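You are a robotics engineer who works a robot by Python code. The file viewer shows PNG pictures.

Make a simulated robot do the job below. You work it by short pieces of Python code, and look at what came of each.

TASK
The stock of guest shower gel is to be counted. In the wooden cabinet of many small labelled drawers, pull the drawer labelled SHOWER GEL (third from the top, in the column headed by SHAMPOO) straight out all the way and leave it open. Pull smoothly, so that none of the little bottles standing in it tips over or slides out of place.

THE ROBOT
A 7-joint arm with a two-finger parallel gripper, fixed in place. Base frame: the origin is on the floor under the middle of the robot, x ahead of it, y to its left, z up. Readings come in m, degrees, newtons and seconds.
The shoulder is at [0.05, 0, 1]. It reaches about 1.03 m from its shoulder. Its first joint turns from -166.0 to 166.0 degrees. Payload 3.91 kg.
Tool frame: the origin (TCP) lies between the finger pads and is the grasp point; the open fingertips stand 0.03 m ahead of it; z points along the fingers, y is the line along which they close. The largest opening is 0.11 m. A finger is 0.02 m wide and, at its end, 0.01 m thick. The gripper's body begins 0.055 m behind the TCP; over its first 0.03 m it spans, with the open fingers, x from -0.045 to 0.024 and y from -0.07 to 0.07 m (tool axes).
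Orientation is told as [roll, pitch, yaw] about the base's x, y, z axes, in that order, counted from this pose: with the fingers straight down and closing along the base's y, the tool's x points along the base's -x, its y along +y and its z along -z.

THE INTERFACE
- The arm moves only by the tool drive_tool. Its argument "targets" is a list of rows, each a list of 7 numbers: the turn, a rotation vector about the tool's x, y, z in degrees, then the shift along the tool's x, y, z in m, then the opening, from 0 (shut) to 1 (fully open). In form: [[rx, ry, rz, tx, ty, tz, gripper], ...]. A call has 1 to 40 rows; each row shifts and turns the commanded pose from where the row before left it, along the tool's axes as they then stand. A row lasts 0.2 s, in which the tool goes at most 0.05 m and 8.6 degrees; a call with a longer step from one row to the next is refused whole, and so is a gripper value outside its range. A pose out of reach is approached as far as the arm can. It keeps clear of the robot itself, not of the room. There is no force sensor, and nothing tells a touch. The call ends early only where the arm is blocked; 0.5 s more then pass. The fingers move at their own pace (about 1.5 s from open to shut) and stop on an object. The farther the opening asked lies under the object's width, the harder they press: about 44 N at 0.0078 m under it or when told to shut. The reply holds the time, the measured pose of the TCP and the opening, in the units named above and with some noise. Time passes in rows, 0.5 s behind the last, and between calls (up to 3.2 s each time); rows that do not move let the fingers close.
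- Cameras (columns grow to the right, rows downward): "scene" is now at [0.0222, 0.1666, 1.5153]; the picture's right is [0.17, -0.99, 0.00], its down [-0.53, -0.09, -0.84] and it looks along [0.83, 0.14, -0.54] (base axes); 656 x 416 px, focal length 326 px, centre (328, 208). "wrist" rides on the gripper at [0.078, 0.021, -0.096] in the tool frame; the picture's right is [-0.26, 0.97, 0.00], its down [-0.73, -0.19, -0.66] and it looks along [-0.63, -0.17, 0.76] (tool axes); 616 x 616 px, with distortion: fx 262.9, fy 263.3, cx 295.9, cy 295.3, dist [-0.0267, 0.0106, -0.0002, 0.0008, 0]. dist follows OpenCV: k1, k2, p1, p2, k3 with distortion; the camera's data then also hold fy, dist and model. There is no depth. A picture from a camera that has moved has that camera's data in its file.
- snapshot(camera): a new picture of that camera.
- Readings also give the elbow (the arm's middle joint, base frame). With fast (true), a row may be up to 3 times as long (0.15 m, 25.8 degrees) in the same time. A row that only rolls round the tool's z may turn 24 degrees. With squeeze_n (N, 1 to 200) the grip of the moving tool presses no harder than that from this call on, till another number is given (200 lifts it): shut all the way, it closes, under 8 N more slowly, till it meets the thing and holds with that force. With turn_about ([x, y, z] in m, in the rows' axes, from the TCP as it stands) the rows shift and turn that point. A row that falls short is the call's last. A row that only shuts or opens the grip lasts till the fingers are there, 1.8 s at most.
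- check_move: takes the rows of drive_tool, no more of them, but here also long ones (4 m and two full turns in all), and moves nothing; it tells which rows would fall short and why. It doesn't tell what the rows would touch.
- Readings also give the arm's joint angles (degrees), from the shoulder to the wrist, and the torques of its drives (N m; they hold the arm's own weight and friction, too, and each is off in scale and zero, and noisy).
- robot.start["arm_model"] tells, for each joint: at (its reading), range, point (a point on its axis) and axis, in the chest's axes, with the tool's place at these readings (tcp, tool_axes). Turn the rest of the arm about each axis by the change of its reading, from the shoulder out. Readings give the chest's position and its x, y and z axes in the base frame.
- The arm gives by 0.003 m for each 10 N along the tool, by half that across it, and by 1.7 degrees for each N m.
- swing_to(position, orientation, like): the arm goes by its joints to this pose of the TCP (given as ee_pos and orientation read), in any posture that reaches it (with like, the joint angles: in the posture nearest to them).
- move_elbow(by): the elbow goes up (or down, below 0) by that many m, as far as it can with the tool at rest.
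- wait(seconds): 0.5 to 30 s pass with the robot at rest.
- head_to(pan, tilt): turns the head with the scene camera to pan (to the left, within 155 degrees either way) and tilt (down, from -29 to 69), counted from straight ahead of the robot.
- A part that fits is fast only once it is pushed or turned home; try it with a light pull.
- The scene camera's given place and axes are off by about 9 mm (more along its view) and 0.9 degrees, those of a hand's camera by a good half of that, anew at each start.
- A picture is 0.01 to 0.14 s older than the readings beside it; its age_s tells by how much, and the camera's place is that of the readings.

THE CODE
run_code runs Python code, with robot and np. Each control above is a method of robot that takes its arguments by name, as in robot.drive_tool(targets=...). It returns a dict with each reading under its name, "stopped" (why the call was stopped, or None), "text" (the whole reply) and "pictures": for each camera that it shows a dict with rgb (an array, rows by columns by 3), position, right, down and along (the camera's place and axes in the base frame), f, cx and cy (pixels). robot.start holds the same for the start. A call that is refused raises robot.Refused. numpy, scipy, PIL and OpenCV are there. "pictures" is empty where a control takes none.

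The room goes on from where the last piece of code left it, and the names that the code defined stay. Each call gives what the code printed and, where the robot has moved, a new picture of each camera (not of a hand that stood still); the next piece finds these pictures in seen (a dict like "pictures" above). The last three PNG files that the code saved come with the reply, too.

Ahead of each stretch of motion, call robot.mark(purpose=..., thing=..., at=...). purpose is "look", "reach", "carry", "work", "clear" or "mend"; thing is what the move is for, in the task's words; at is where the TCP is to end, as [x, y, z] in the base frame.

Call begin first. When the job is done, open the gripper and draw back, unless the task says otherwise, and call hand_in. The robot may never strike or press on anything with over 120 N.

Request:
begin()

```text
The code runs in /workdir/runs/start0.
time: 0.0
ee_pos: [0.5046, 0.2846, 1.0104]
orientation: [0.0, 0.1, 0.0]
width: 0.1099
joint angles: [-30.9, 18.7, 1.3, 102.0, -0.5, 59.3, 32.3]
joint torques: [-0.99, -15.18, 1.31, -10.97, 0.26, -0.09, 0.12]
elbow: [0.1996, 0.0895, 1.3814]
chest position: [-0.0001, -0.0002, 1.0004]
chest axes: [[1.0, 0.0004, -0.0001], [-0.0004, 1.0, -0.0001], [0.0001, 0.0001, 1.0]]
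head pan, tilt: [9.5, 32.7]
at 0 s; pictures: scene, wrist
```

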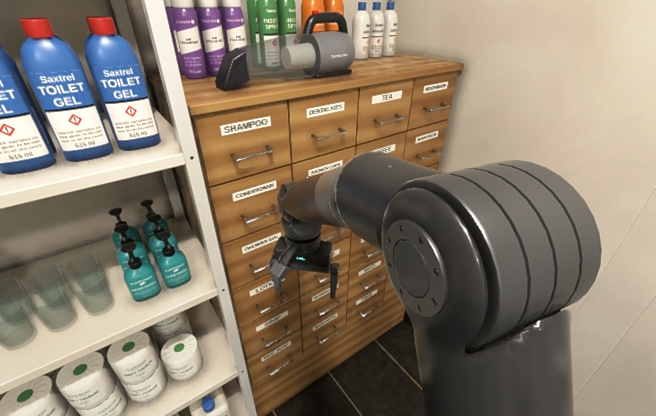

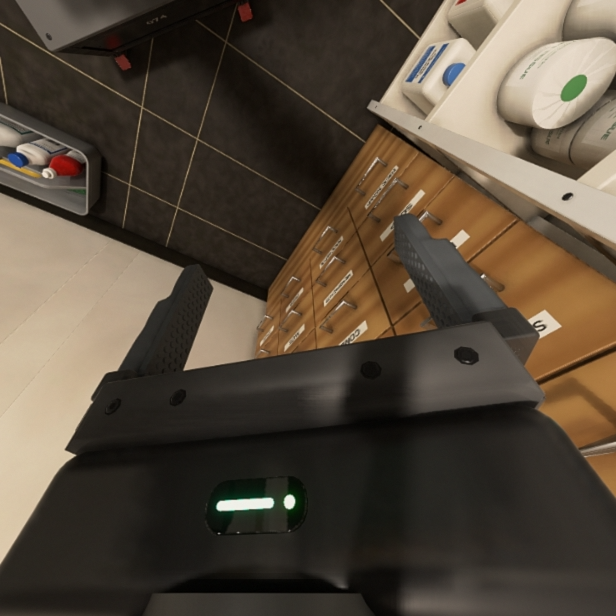

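```python
from PIL import Image
import cv2, json
st=robot.start
print(st.keys())
for k,v in st.items():
    if k not in('pictures',): print(k, v)
for n,p in st['pictures'].items():
    print(n,{k:v for k,v in p.items() if k!='rgb'})
s=st['pictures']['scene']['rgb']; w=st['pictures']['wrist']['rgb']
Image.fromarray(s[40:416,160:480]).resize((320*4,376*4),Image.LANCZOS).save('s.png')
Image.fromarray(w).resize((616*2,616*2),Image.LANCZOS).save('w.png')
```

```text
dict_keys(['stopped', 'text', 'time', 'ee_pos', 'orientation', 'width', 'joint angles', 'joint torques', 'elbow', 'chest position', 'chest axes', 'head pan, tilt', 'pictures', 'arm_model'])
stopped None
text time: 0.0
ee_pos: [0.5046, 0.2846, 1.0104]
orientation: [0.0, 0.1, 0.0]
width: 0.1099
joint angles: [-30.9, 18.7, 1.3, 102.0, -0.5, 59.3, 32.3]
joint torques: [-0.99, -15.18, 1.31, -10.97, 0.26, -0.09, 0.12]
elbow: [0.1996, 0.0895, 1.3814]
chest position: [-0.0001, -0.0002, 1.0004]
chest axes: [[1.0, 0.0004, -0.0001], [-0.0004, 1.0, -0.0001], [0.0001, 0.0001, 1.0]]
head pan, tilt: [9.5, 32.7]
time 0.0
ee_pos [0.5046, 0.2846, 1.0104]
orientation [0.0, 0.1, 0.0]
width 0.1099
joint angles [-30.9, 18.7, 1.3, 102.0, -0.5, 59.3, 32.3]
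joint torques [-0.99, -15.18, 1.31, -10.97, 0.26, -0.09, 0.12]
elbow [0.1996, 0.0895, 1.3814]
chest position [-0.0001, -0.0002, 1.0004]
chest axes [[1.0, 0.0004, -0.0001], [-0.0004, 1.0, -0.0001], [0.0001, 0.0001, 1.0]]
head pan, tilt [9.5, 32.7]
arm_model {'at': [-30.93, 18.65, 1.26, 102.04, -0.47, 59.32, 32.34], 'range': [[-164.0, 164.0], [-84.0, 118.0], [-147.0, 147.0], [2.0, 147.0], [-164.0, 164.0], [-115.0, 115.0], [-172.0, 172.0]], 'point': [[0.05, 0.0, -0.1798], [0.0499, -0.0001, 0.0002], [0.0845, 0.0206, 0.1196], [0.1969, 0.089, 0.3855], [0.3071, 0.1584, 0.3543], [0.5047, 0.2837, 0.2155], [0.5047, 0.2837, 0.1455]], 'axis': [[0.0001, 0.0001, -1.0], [-0.5139, 0.8578, 0.0], [0.2743, 0.1643, 0.9475], [-0.5317, 0.8469, 0.0071], [0.7265, 0.4603, -0.5102], [-0.5352, 0.8447, 0.0], [0.0001, 0.0001, -1.0]], 'slides': [False, False, False, False, False, False, False], 'tcp': [0.5047, 0.2837, 0.0105], 'tool_axes': [[-1.0, -0.0004, -0.0001], [-0.0004, 1.0, 0.0001], [0.0001, 0.0001, -1.0]]}
scene {'position': array([0.0222, 0.1666, 1.5153]), 'right': array([ 0.1657, -0.9862,  0.    ]), 'down': array([-0.5327, -0.0896, -0.8416]), 'along': array([ 0.8299,  0.1395, -0.5401]), 'f': 326.4, 'cx': 328.0, 'cy': 208.0, 'age_s': 0.024}
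wrist {'position': array([0.4265, 0.3039, 1.1066]), 'right': array([ 2.568e-01,  9.664e-01, -2.000e-04]), 'down': array([ 0.7309, -0.1941,  0.6544]), 'along': array([ 0.6324, -0.1682, -0.7561]), 'f': 262.9, 'cx': 295.9, 'cy': 295.3, 'fy': 263.3, 'dist': array([-0.0267,  0.0106, -0.0002,  0.0008,  0.    ]), 'model': 'radial', 'age_s': 0.039}
at 0 s; pictures: s.png, w.png
```

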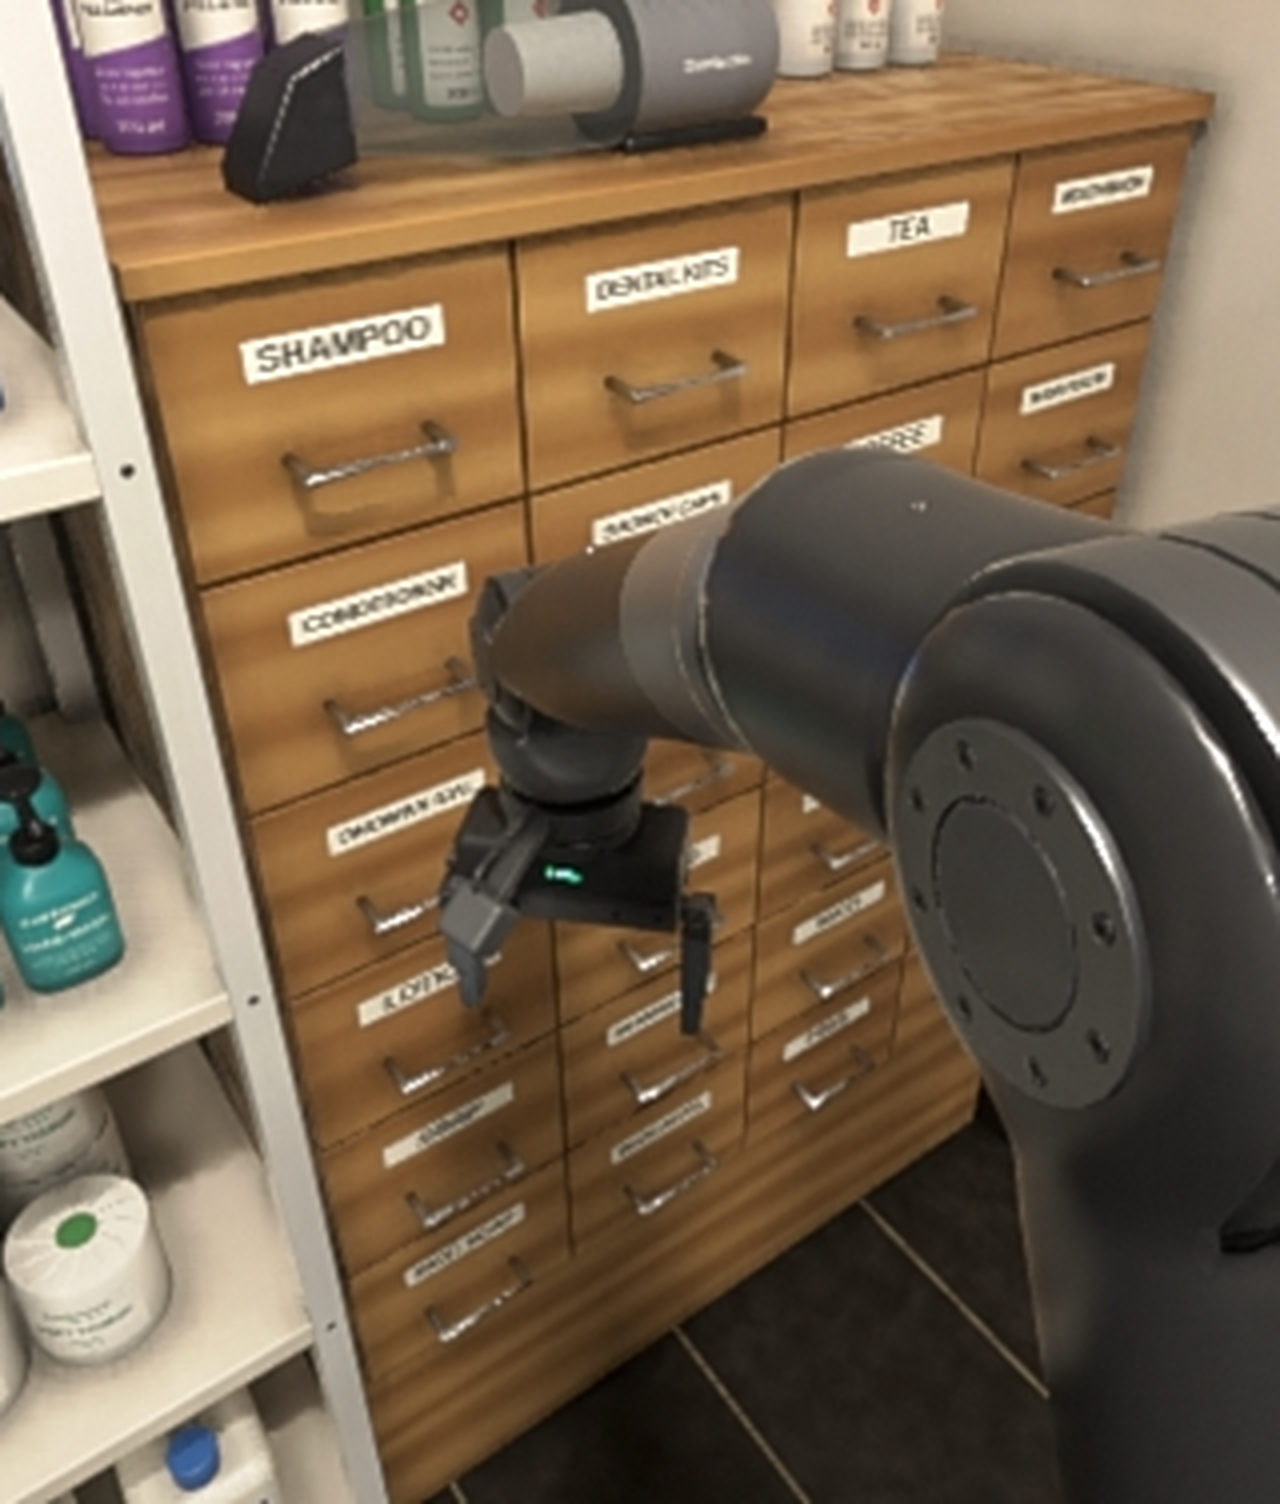

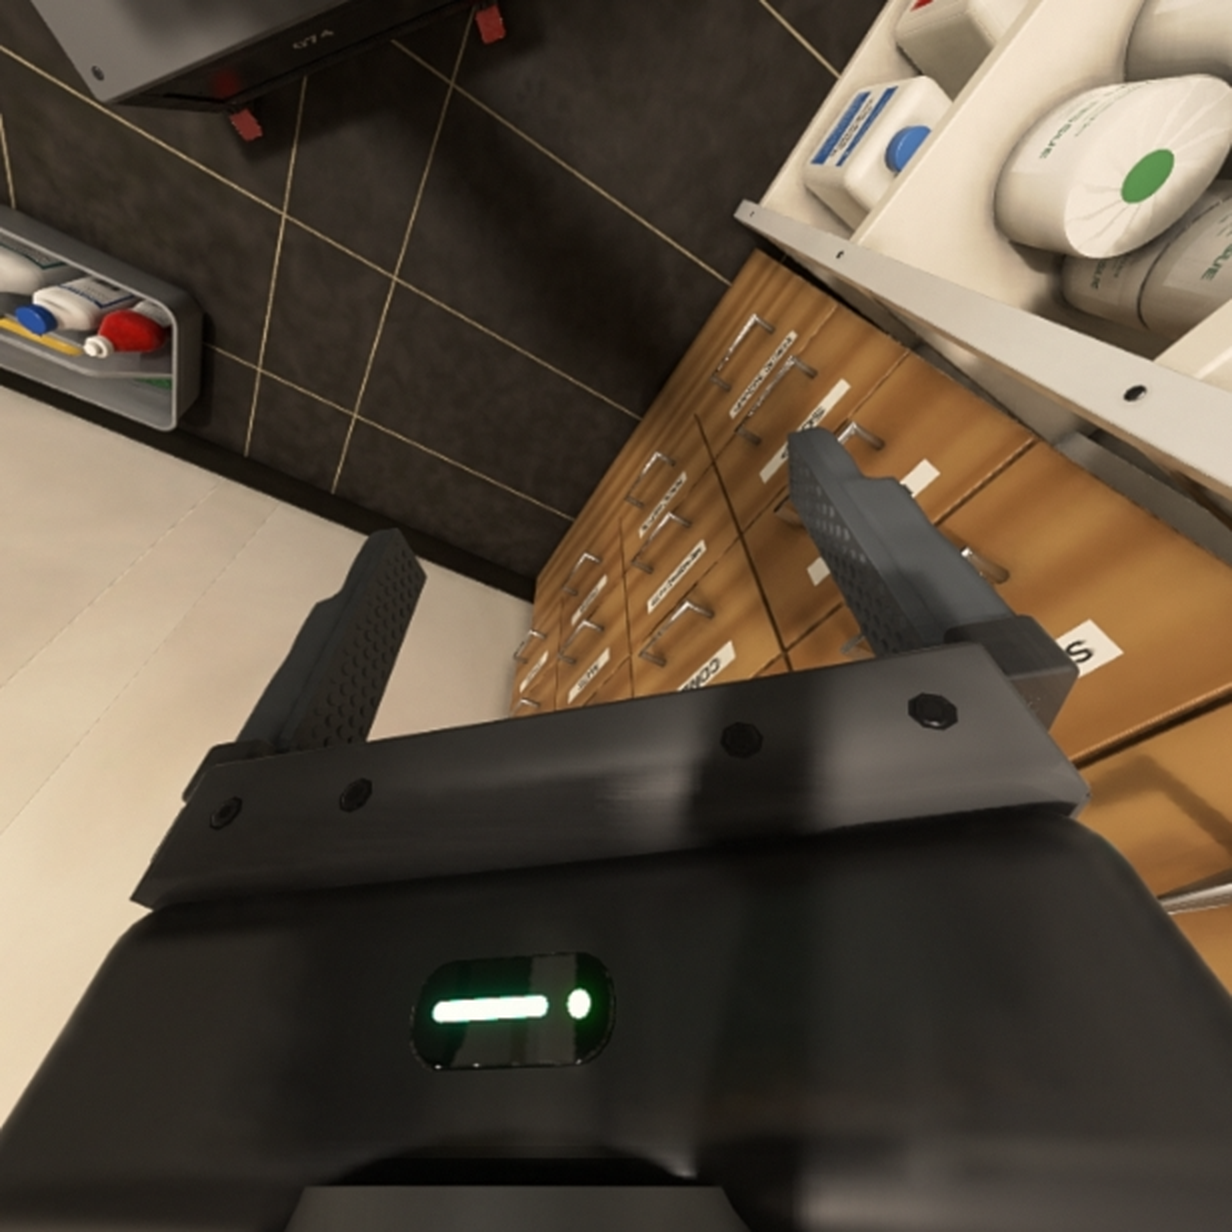

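```python
def ray(p,u,v):
    if 'dist' in p:
        K=np.array([[p['f'],0,p['cx']],[0,p['fy'],p['cy']],[0,0,1]])
        x,y=cv2.undistortPoints(np.array([[[u,v]]],float),K,np.array(p['dist']))[0,0]
    else:
        x=(u-p['cx'])/p['f']; y=(v-p['cy'])/p['f']
    d=np.array(p['along'])+x*np.array(p['right'])+y*np.array(p['down'])
    return np.array(p['position']),d/np.linalg.norm(d)
def proj(p,X):
    d=np.array(X)-p['position']
    c=np.array([d@p['right'],d@p['down'],d@p['along']])
    x,y=c[0]/c[2],c[1]/c[2]
    if 'dist' in p:
        k1,k2,p1,p2,k3=p['dist']; r2=x*x+y*y; q=1+k1*r2+k2*r2*r2
        x,y=x*q+2*p1*x*y+p2*(r2+2*x*x), y*q+p1*(r2+2*y*y)+2*p2*x*y
        return np.array([p['cx']+p['f']*x,p['cy']+p['fy']*y])
    return np.array([p['cx']+p['f']*x,p['cy']+p['f']*y])
def onz(r,z=0):
    o,d=r; return o+d*(z-o[2])/d[2]
def tri(*rs):
    A=np.zeros((3,3));b=np.zeros(3)
    for o,d in rs:
        M=np.eye(3)-np.outer(d,d);A+=M;b+=M@o
    X=np.linalg.solve(A,b)
    return X,[round(float(np.linalg.norm(np.cross(X-o,d))),4) for o,d in rs]
S0=st['pictures']['scene'];W0=st['pictures']['wrist']
sc=lambda x,y:ray(S0,160+x/4-0.5,40+y/4-0.5)
wc=lambda x,y:ray(W0,x/2-0.5,y/2-0.5)
np.set_printoptions(precision=4,suppress=True)
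for a in [(425,1500),(680,1322),(860,1198),(975,1120)]: print('scene floor',onz(sc(*a)))
for a in [(757,251),(727,287),(642,418),(573,520),(537,580)]: print('wrist floor',onz(wc(*a)))
print('drawer corner2/3 right', tri(sc(250,820),wc(1232,695)))
print('left corner 3/4', tri(sc(292,1000),wc(1035,440)))
print('left corner 4/5', tri(sc(322,1152),wc(910,350)))
print('left corner 5/6', tri(sc(350,1280),wc(838,303)))
print('handle 3 left base', tri(sc(365,905),wc(1000,575)))
print('handle 4 left base', tri(sc(394,1066),wc(878,442)))
print('handle 5 left base', tri(sc(412,1201),wc(812,372)))
print('handle 6 left base', tri(sc(433,1315),wc(770,330)))
print('label3 tl', tri(sc(329,826),wc(1122,650)))
print('label3 bl', tri(sc(335,853),wc(1090,620)))
```

```text
scene floor [0.6739 0.5493 0.    ]
scene floor [0.9181 0.3098 0.    ]
scene floor [1.1264 0.1028 0.    ]
scene floor [ 1.2785 -0.0503  0.    ]
wrist floor [0.6469 0.5499 0.    ]
wrist floor [0.6911 0.492  0.    ]
wrist floor [0.8986 0.2886 0.    ]
wrist floor [1.1117 0.0705 0.    ]
wrist floor [ 1.2725 -0.0789  0.    ]
drawer corner2/3 right (array([0.7068, 0.5778, 0.93  ]), [0.0189, 0.0189])
left corner 3/4 (array([0.6623, 0.5661, 0.7661]), [0.0065, 0.0065])
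left corner 4/5 (array([0.6305, 0.5427, 0.6342]), [0.0101, 0.0101])
left corner 5/6 (array([0.6213, 0.5351, 0.4832]), [0.0108, 0.0108])
handle 3 left base (array([0.7419, 0.5354, 0.8037]), [0.0003, 0.0003])
handle 4 left base (array([0.6781, 0.4954, 0.6907]), [0.0078, 0.0078])
handle 5 left base (array([0.66  , 0.4865, 0.55  ]), [0.0101, 0.0101])
handle 6 left base (array([0.6591, 0.4843, 0.3887]), [0.0102, 0.0102])
label3 tl (array([0.7154, 0.5395, 0.9046]), [0.0001, 0.0001])
label3 bl (array([0.7128, 0.5371, 0.8816]), [0.0004, 0.0004])
at 0 s; pictures: none, as the robot has not moved
```

```python
from PIL import ImageDraw
def crop(img,x0,y0,x1,y1,k,name,pts=None,step=20,gamma=1.0):
    a=img[y0:y1,x0:x1]
    if gamma!=1.0: a=(255*(a/255.)**gamma).astype(np.uint8)
    im=Image.fromarray(a).resize(((x1-x0)*k,(y1-y0)*k),Image.BICUBIC)
    d=ImageDraw.Draw(im)
    for x in range((x0//step+1)*step,x1,step):
        X=(x-x0+0.5)*k; d.line([X,0,X,10],fill=(0,255,255)); d.text((X+2,10),str(x),fill=(0,255,255))
    for y in range((y0//step+1)*step,y1,step):
        Y=(y-y0+0.5)*k; d.line([0,Y,10,Y],fill=(0,255,255)); d.text((12,Y-5),str(y),fill=(0,255,255))
    if pts is not None:
        for u,v in pts:
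            X=(u-x0+0.5)*k;Y=(v-y0+0.5)*k
            d.ellipse([X-3,Y-3,X+3,Y+3],outline=(255,0,0))
    im.save(name)
crop(s,190,220,350,400,7,'a.png')
crop(w,330,110,616,400,4,'b.png',gamma=0.8)
crop(w,245,200,405,370,7,'c.png',gamma=0.8)
```

```text
at 0 s; pictures: a.png, b.png, c.png
```

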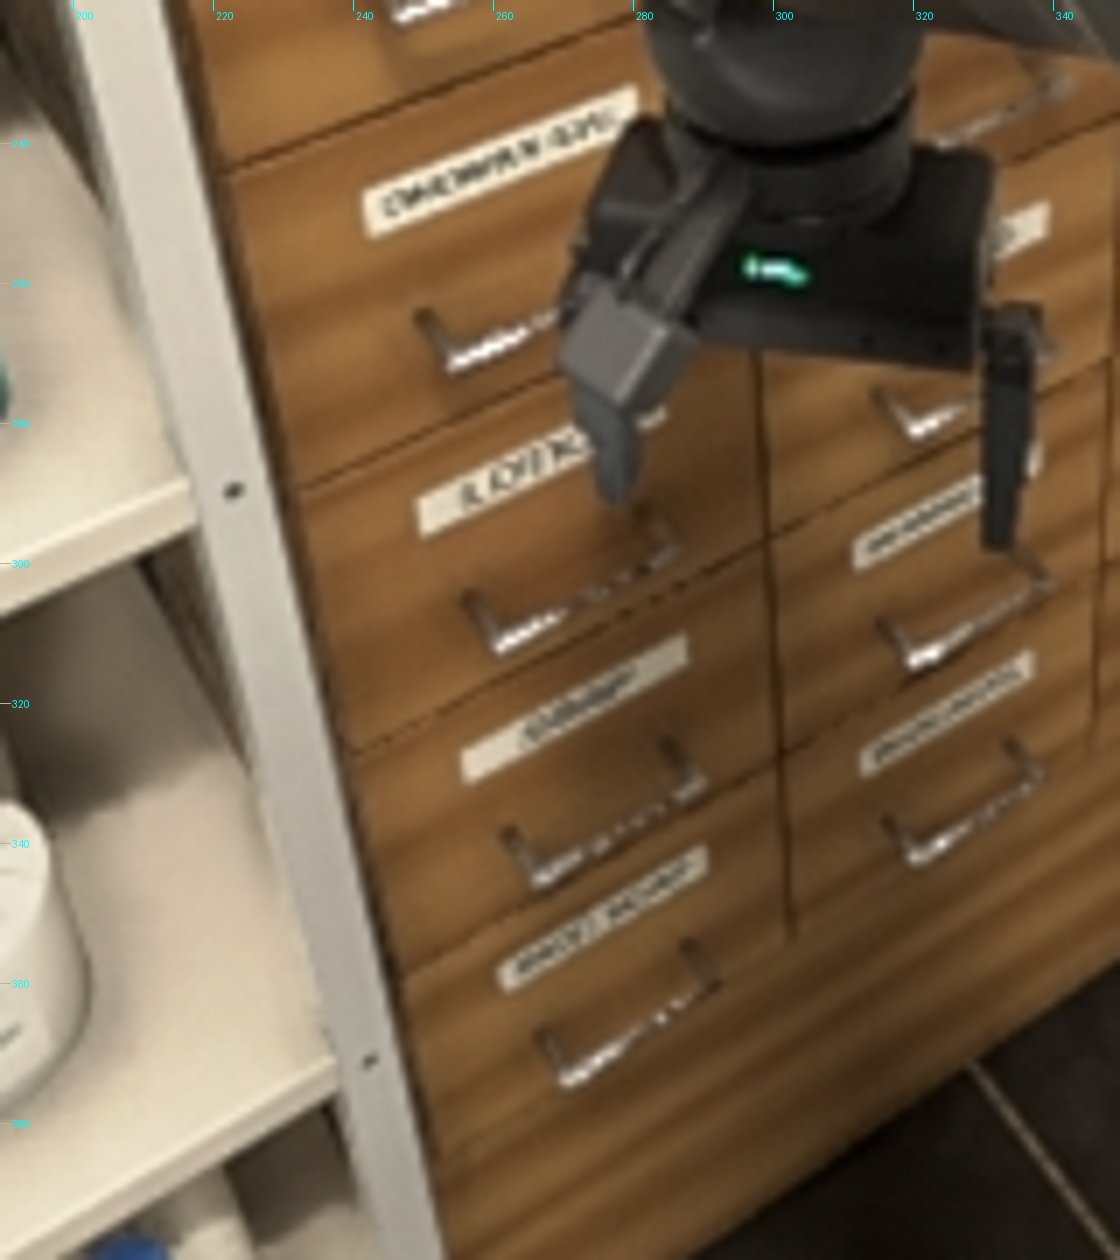

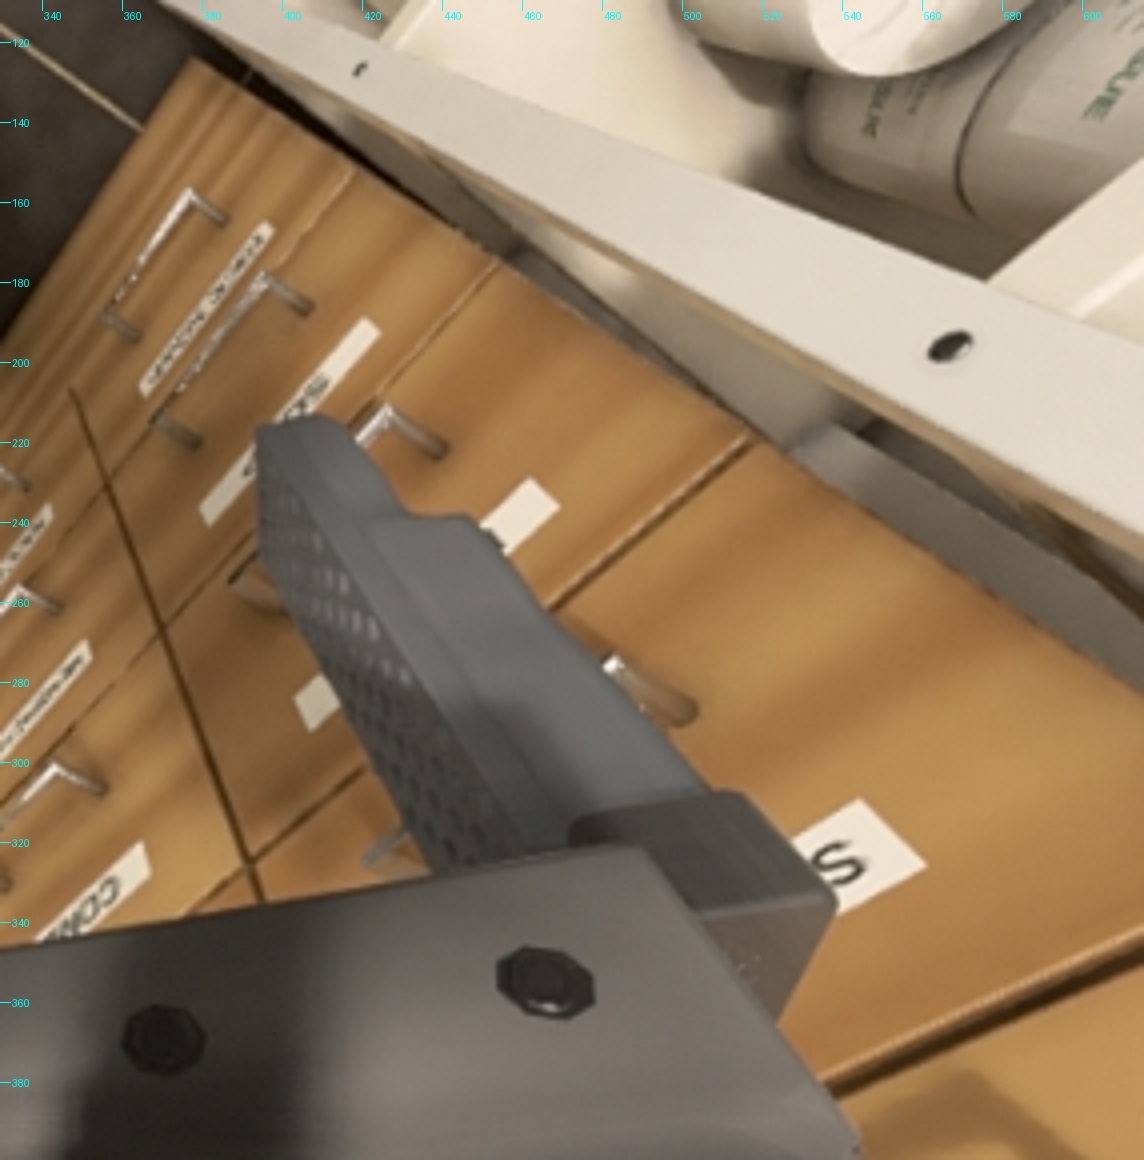

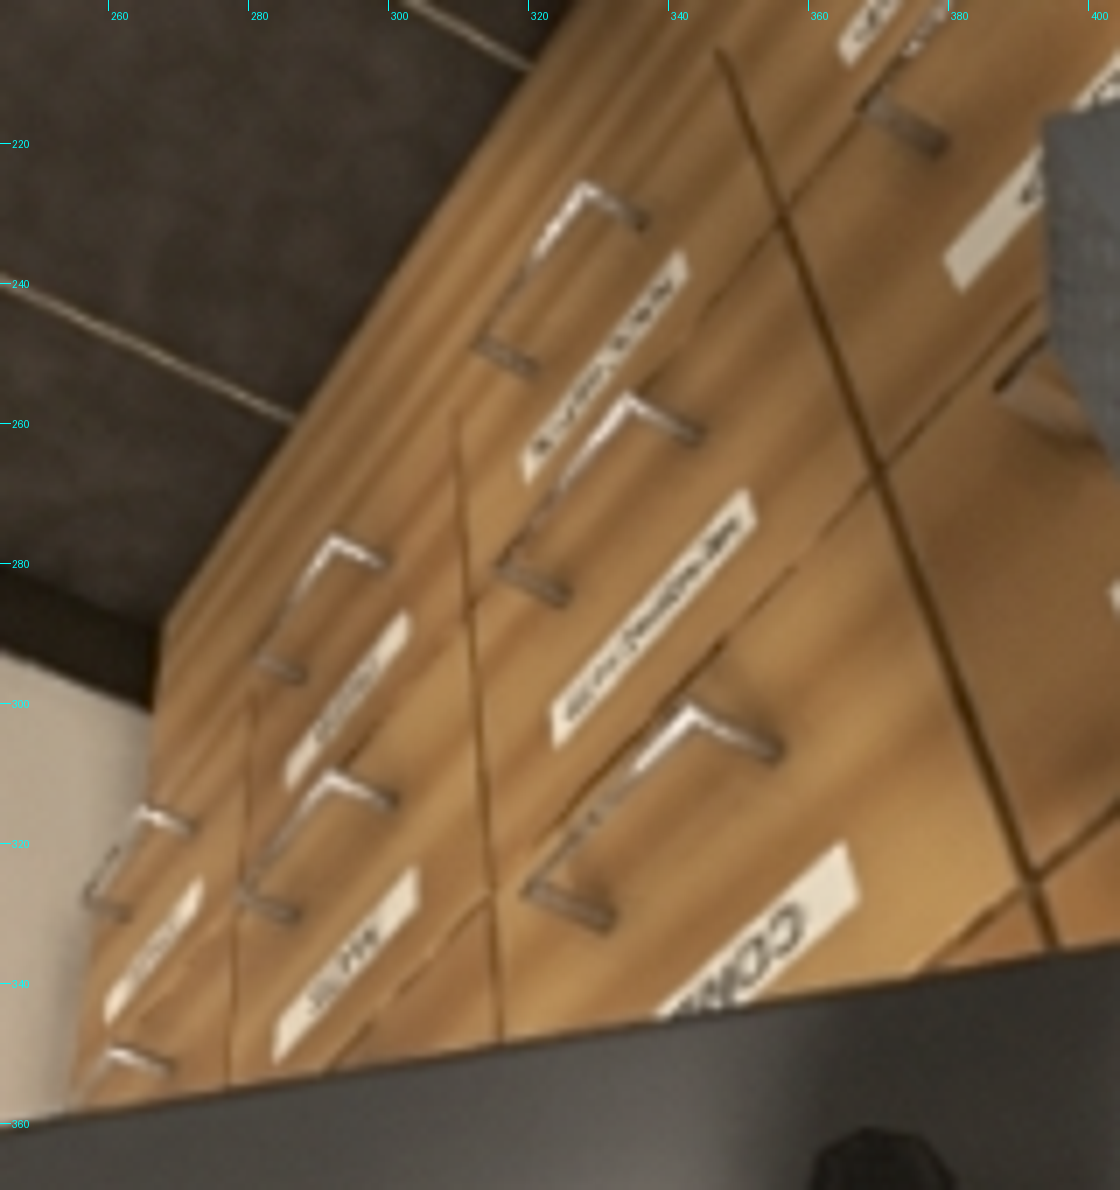

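```python
from scipy.optimize import least_squares
from scipy.spatial.transform import Rotation as Rot
def px(x0,y0,k): return lambda x,y:(x0+x/k-0.5,y0+y/k-0.5)
s1=px(160,40,4); sa=px(190,220,7); wb=px(330,110,4); wcc=px(245,200,7); w2=px(0,0,2)
obs=[]
def G(cam,f,d):
    for (i,j),p in d.items(): obs.append((cam,('g',i,j),f(*p)))
def H(cam,f,i,j,**k):
    for n,p in k.items(): obs.append((cam,(n,i,j),f(*p)))
G('S0',s1,{(0,0):(140,305),(1,0):(512,242),(2,0):(797,192),(3,0):(1018,155),(0,1):(203,590),(1,1):(526,495),(2,1):(782,423),(3,1):(988,363),(4,1):(1148,320)})
G('S0',sa,{(0,2):(228,175),(0,3):(298,495),(0,4):(355,752),(0,5):(405,980),(1,4):(770,537),(1,5):(781,752),(1,6):(792,938),(2,4):(1107,358),(2,6):(1092,748)})
G('W0',wb,{(0,3):(750,440),(0,4):(500,263),(0,5):(354,172),(1,3):(250,864),(1,4):(163,630),(1,5):(108,487),(1,6):(70,388)})
G('W0',wcc,{(2,4):(492,893),(2,5):(468,615),(2,6):(455,430),(3,6):(250,695)})
H('W0',wb,0,5,LB=(224,219),LC=(190,192),RC=(105,318),RB=(137,337))
H('W0',wb,0,4,LB=(309,308),LC=(265,278),RC=(155,422),RB=(197,444))
H('W0',wb,0,3,LB=(441,451),LC=(388,410),RC=(232,584))
H('W0',wb,0,2,LB=(688,713),LC=(612,662))
H('W0',wcc,1,5,LB=(643,222),LC=(585,187),RC=(476,345),RB=(535,372))
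H('W0',wcc,1,4,LB=(699,437),LC=(630,400),RC=(500,568),RB=(566,598))
H('W0',wcc,1,3,LB=(776,752),LC=(690,712),RC=(530,888),RB=(609,922))
H('S0',sa,0,2,LB=(424,318),LC=(455,366))
H('S0',sa,0,3,LB=(470,598),LC=(502,648),RC=(675,550),RB=(645,515))
H('S0',sa,0,4,LB=(512,835),LC=(542,882),RC=(700,783),RB=(668,742))
H('S0',sa,0,5,LB=(545,1035),LC=(572,1082),RC=(714,985),RB=(690,945))
H('S0',s1,0,0,LB=(291,462),LC=(308,481),RC=(452,443),RB=(430,428))
H('S0',s1,1,0,LB=(612,382),LC=(636,398),RC=(745,368),RB=(720,357))
floorobs=[('S0',sa(690,1258)),('S0',sa(968,1060)),('S0',s1(860,1198)),('S0',s1(975,1120)),('W0',wb(192,57)),('W0',wb(143,130)),('W0',wcc(530,70)),('W0',wcc(297,420)),('W0',wcc(163,632))]
cams={'S0':S0,'W0':W0}
def frame(q):
    psi=q[0]; nin=np.array([np.cos(psi),np.sin(psi),0]); sr=np.array([np.sin(psi),-np.cos(psi),0])
    return nin,sr,np.array([q[1],q[2],q[3]])
def model(q,key):
    nin,sr,O=frame(q); wd,ht,hl,hz,hs=q[4:9]; up=np.array([0,0,1.])
    n,i,j=key
    if n=='g': return O+sr*wd*i-up*ht*j
    c=O+sr*wd*(i+.5)-up*(ht*j+hz)
    if n=='C': return c-nin*hs
    return c+sr*(hl/2)*(-1 if n[0]=='L' else 1)-nin*(hs if n[1]=='C' else 0)
def adj(p,e):
    B=np.array([p['right'],p['down'],p['along']]).T
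    B2=B@Rot.from_rotvec(e[3:]).as_matrix()
    r=dict(p); r['position']=p['position']+B@e[:3]; r['right'],r['down'],r['along']=B2.T
    return r
def camof(q,n): return adj(cams[n],q[9:15] if n[0]=='S' else q[15:21])
extra=[]
def res(q):
    r=[]; C={n:camof(q,n) for n in cams}
    for c,k,uv in obs: r+=list((proj(C[c],model(q,k))-uv)/0.7)
    nin,sr,O=frame(q)
    for c,uv in floorobs: r.append((onz(ray(C[c],*uv))-O)@nin/0.006)
    r+=list(q[9:12]/0.006)+list(q[12:15]/np.radians(.55))+list(q[15:18]/0.0035)+list(q[18:21]/np.radians(.33))
    for f in extra: r+=list(f(q,C))
    return np.array(r)
q0=np.r_[np.radians(45),0.65,0.56,1.2,0.22,0.15,0.1,0.1,0.03,np.zeros(12)]
sol=least_squares(res,q0,loss='soft_l1'); q=sol.x
def rep(sol):
    q=sol.x
    cov=np.linalg.inv(sol.jac.T@sol.jac)
    print('yaw',np.degrees(q[0]),'+-',np.degrees(cov[0,0]**.5),'O',q[1:4],'w,h,hl,hz,hs',q[4:9]); print('scene err',q[9:12],np.degrees(q[12:15]));print('wrist err',q[15:18],np.degrees(q[18:21]))
    J=np.array([(model(q+1e-6*np.eye(len(q))[i],('C',0,2))-model(q,('C',0,2)))/1e-6 for i in range(len(q))]).T
    print('rms',np.sqrt(np.mean(res(q)**2)),'handle',model(q,('C',0,2)),'+-',np.sqrt(np.diag(J@cov@J.T)))
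rep(sol)
Sx=camof(q,'S0');Wx=camof(q,'W0')
nin,sr,O=frame(q)
ft=onz(ray(Sx,*s1(1213,95)),q[3]+0.02); bk=onz(ray(Sx,*s1(950,50)),q[3]+0.02)
print('top front',(ft-O)@nin,(ft-O)@sr,'back',(bk-O)@nin,(bk-O)@sr)
for a,b in [(sa(233,490),wb(950,346)),(sa(370,1060),wb(360,68))]:
    X,e=tri(ray(Sx,*a),ray(Wx,*b)); print('post screw',X,e,(X-O)@nin,(X-O)@sr)
```

```text
yaw 45.14430274268744 +- 0.3473270961153121 O [0.6392 0.5455 1.3222] w,h,hl,hz,hs [0.2319 0.1778 0.0949 0.1112 0.0337]
scene err [ 0.0065  0.0003 -0.0327] [-0.0049  0.7413  0.0371]
wrist err [ 0.0026 -0.0008  0.0032] [-0.0161  0.1307  0.0301]
rms 1.0618879028938637 handle [0.6976 0.4399 0.8554] +- [0.0054 0.0052 0.0038]
top front -0.0024091906339238824 0.9480256287006669 back 0.3326052916438301 0.9655140431396361
post screw [0.5874 0.541  0.8471] [0.0001, 0.0001] -0.03973555914734107 -0.03352553252553344
post screw [0.582  0.5359 0.4596] [0.0007, 0.0007] -0.04717443906328967 -0.033718428040929914
at 0 s; pictures: none, as the robot has not moved
```

```python
R0=np.diag([-1.,1,-1])
def Rof(o): return Rot.from_euler('xyz',o,degrees=True).as_matrix()@R0
def oof(R): return Rot.from_matrix(R@R0.T).as_euler('xyz',degrees=True)
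def Rgrasp(psi,tilt=0,up=1):
    z=np.array([np.cos(psi)*np.cos(tilt),np.sin(psi)*np.cos(tilt),-np.sin(tilt)])
    x=up*np.array([-np.sin(psi),np.cos(psi),0]); return np.array([x,np.cross(z,x),z]).T
def rows_from(poses,g):
    rows=[]
    for k in range(1,len(poses)):
        (p0,Ra),(p1,Rb)=poses[k-1],poses[k]
        rows.append([*map(float,Rot.from_matrix(Ra.T@Rb).as_rotvec(degrees=True)),*map(float,Ra.T@(p1-p0)),float(g[k-1] if hasattr(g,'__len__') else g)])
    return rows
def interp(p0,Ra,p1,Rb,us):
    rv=Rot.from_matrix(Ra.T@Rb).as_rotvec()
    return [(p0+(p1-p0)*u,Ra@Rot.from_rotvec(rv*u).as_matrix()) for u in us]
p0=np.array(st['ee_pos']);Ra=Rof(st['orientation'])
Hc=model(q,('C',0,2))
for up in (1,-1):
  for tilt in (0,15):
    Rg=Rgrasp(q[0],np.radians(tilt),up)
    poses=interp(p0,Ra,Hc-0.13*nin,Rg,np.linspace(0,1,20))+[(Hc-d*nin,Rg) for d in (0.07,0.02,0.07,0.12,0.17,0.22,0.26,0.30,0.34,0.38)]
    r=robot.check_move(targets=rows_from(poses,0.4)); print(up,tilt,r['text'] if 'text' in r else r)
print(r)
```

```text
1 0 would fall short: row 28, 29 (row 28: joint 4 at its end (1 is at the shoulder); short by 0.008 m and 0.0 degrees; no clear posture reaches the last pose from here; it does with the tool turned by [0.0, 0.0, 15.0] degrees about the base axes)
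1 15 would fall short: row 28, 29 (row 28: joint 4 at its end (1 is at the shoulder); short by 0.027 m and 0.0 degrees; no clear posture reaches the last pose from here; it does with the tool turned by [-11.0, 19.0, 20.0] degrees about the base axes)
-1 0 would fall short: row 28, 29 (row 28: joint 4 at its end (1 is at the shoulder); short by 0.008 m and 0.0 degrees; no clear posture reaches the last pose from here; it does with the tool turned by [11.0, -11.0, 0.0] degrees about the base axes)
-1 15 would fall short: row 28, 29 (row 28: joint 4 at its end (1 is at the shoulder); short by 0.027 m and 0.0 degrees; no clear posture reaches the last pose from here; it does with the tool turned by [21.0, -21.0, 0.0] degrees about the base axes)
{'stopped': None, 'text': 'would fall short: row 28, 29 (row 28: joint 4 at its end (1 is at the shoulder); short by 0.027 m and 0.0 degrees; no clear posture reaches the last pose from here; it does with the tool turned by [21.0, -21.0, 0.0] degrees about the base axes)', 'would fall short': 'row 28, 29 (row 28: joint 4 at its end (1 is at the shoulder); short by 0.027 m and 0.0 degrees; no clear posture reaches the last pose from here; it does with the tool turned by [21.0, -21.0, 0.0] degrees about the base axes)', 'pictures': {}}
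at 0 s; pictures: scene, wrist
```

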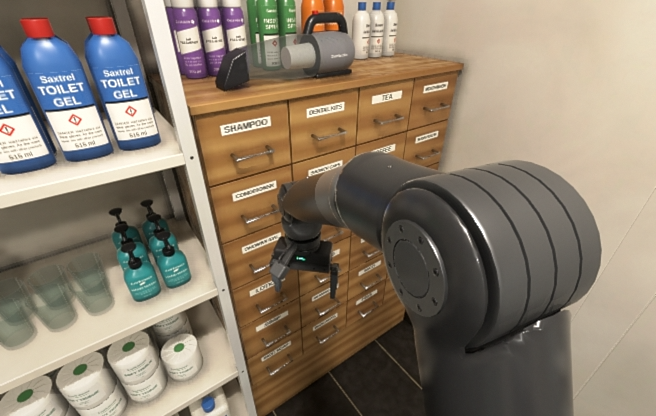

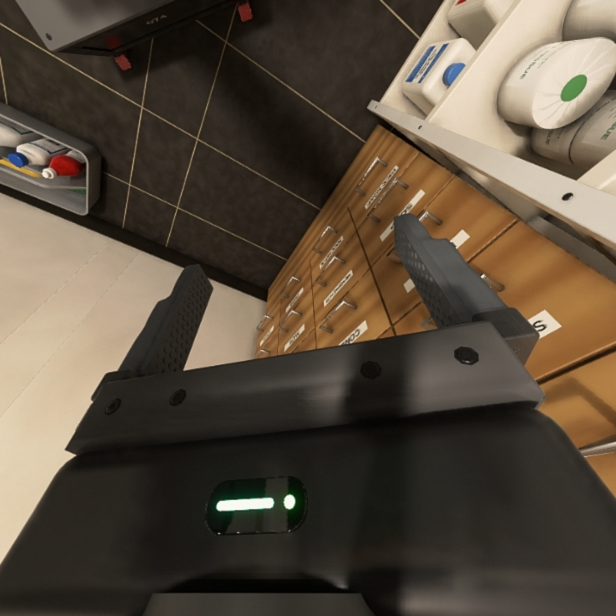

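```python
def ease(n):
    t=np.linspace(0,1,n+1); return 0.5-0.5*np.cos(np.pi*t)
Rg=Rgrasp(q[0]); P1=Hc-0.11*nin
poses=interp(p0,Ra,P1,Rg,ease(19))
rows=rows_from(poses,np.linspace(0.95,0.4,19))
print(np.linalg.norm(np.array(rows)[:,:3],axis=1).max(), robot.check_move(targets=rows)['text'])
robot.mark(purpose='reach',thing='handle of the drawer labelled SHOWER GEL',at=[float(x) for x in P1])
r=robot.drive_tool(targets=rows); print(r['text']); print(P1,oof(Rg))
cmd=(P1,Rg); r1=r
```

```text
8.126239522922303 every row is in reach
time: 4.5
ee_pos: [0.6192, 0.3629, 0.8549]
orientation: [90.0, -0.2, -44.7]
width: 0.044
joint angles: [32.7, 109.5, 82.3, 116.5, -18.4, -39.5, -3.2]
joint torques: [-0.45, -16.64, 11.78, 5.99, -0.34, 0.05, 0.1]
elbow: [0.4026, -0.1777, 0.8546]
joints allow a turn about the tool's z of: [190.0, -360.0]
chest position: [-0.0001, -0.0003, 1.0004]
chest axes: [[1.0, 0.0005, -0.0001], [-0.0005, 1.0, 0.0], [0.0001, 0.0, 1.0]]
head pan, tilt: [9.5, 32.7]
[0.62   0.3619 0.8554] [ 90.       0.     -44.8557]
at 5 s; pictures: scene, wrist
```

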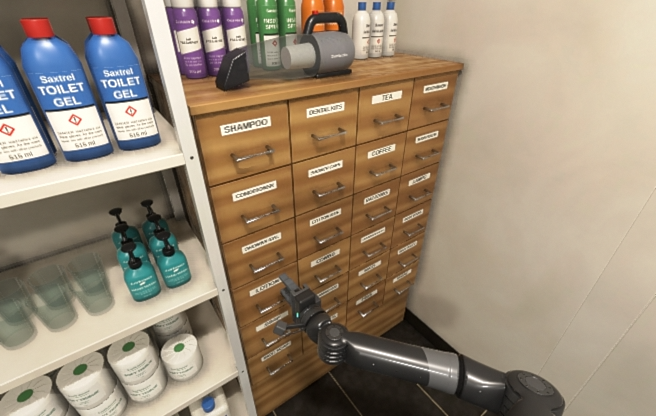

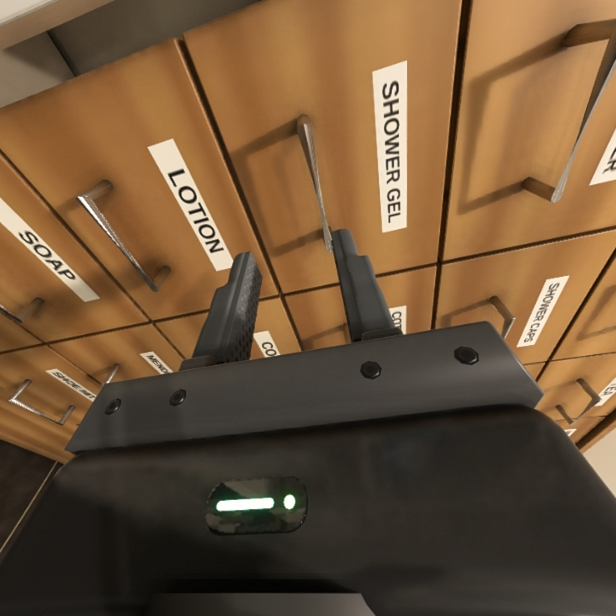

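```python
W1=seen['wrist'];S1=seen['scene']
print({k:v for k,v in W1.items() if k!='rgb'})
cams['W1']=W1
keys=[('g',i,j) for i in range(3) for j in range(1,6)]+[(n,i,j) for n in('LB','LC','RC','RB') for i in range(2) for j in range(1,5)]
pw=[proj(camof(q,'W1'),model(q,k)) for k in keys]
crop(W1['rgb'],270,0,616,340,4,'a.png',pw)
crop(W1['rgb'],0,20,310,380,4,'b.png',pw)
crop(S1['rgb'],205,170,365,350,7,'c.png',[proj(camof(q,'S0'),model(q,k)) for k in keys])
```

```text
{'position': array([0.4969, 0.3467, 0.8749]), 'right': array([ 0.1807, -0.1793,  0.967 ]), 'down': array([ 0.0595, -0.9794, -0.1927]), 'along': array([ 0.9817,  0.0924, -0.1664]), 'f': 262.9, 'cx': 295.9, 'cy': 295.3, 'fy': 263.3, 'dist': array([-0.0267,  0.0106, -0.0002,  0.0008,  0.    ]), 'model': 'radial', 'age_s': 0.028}
at 5 s; pictures: a.png, b.png, c.png
```

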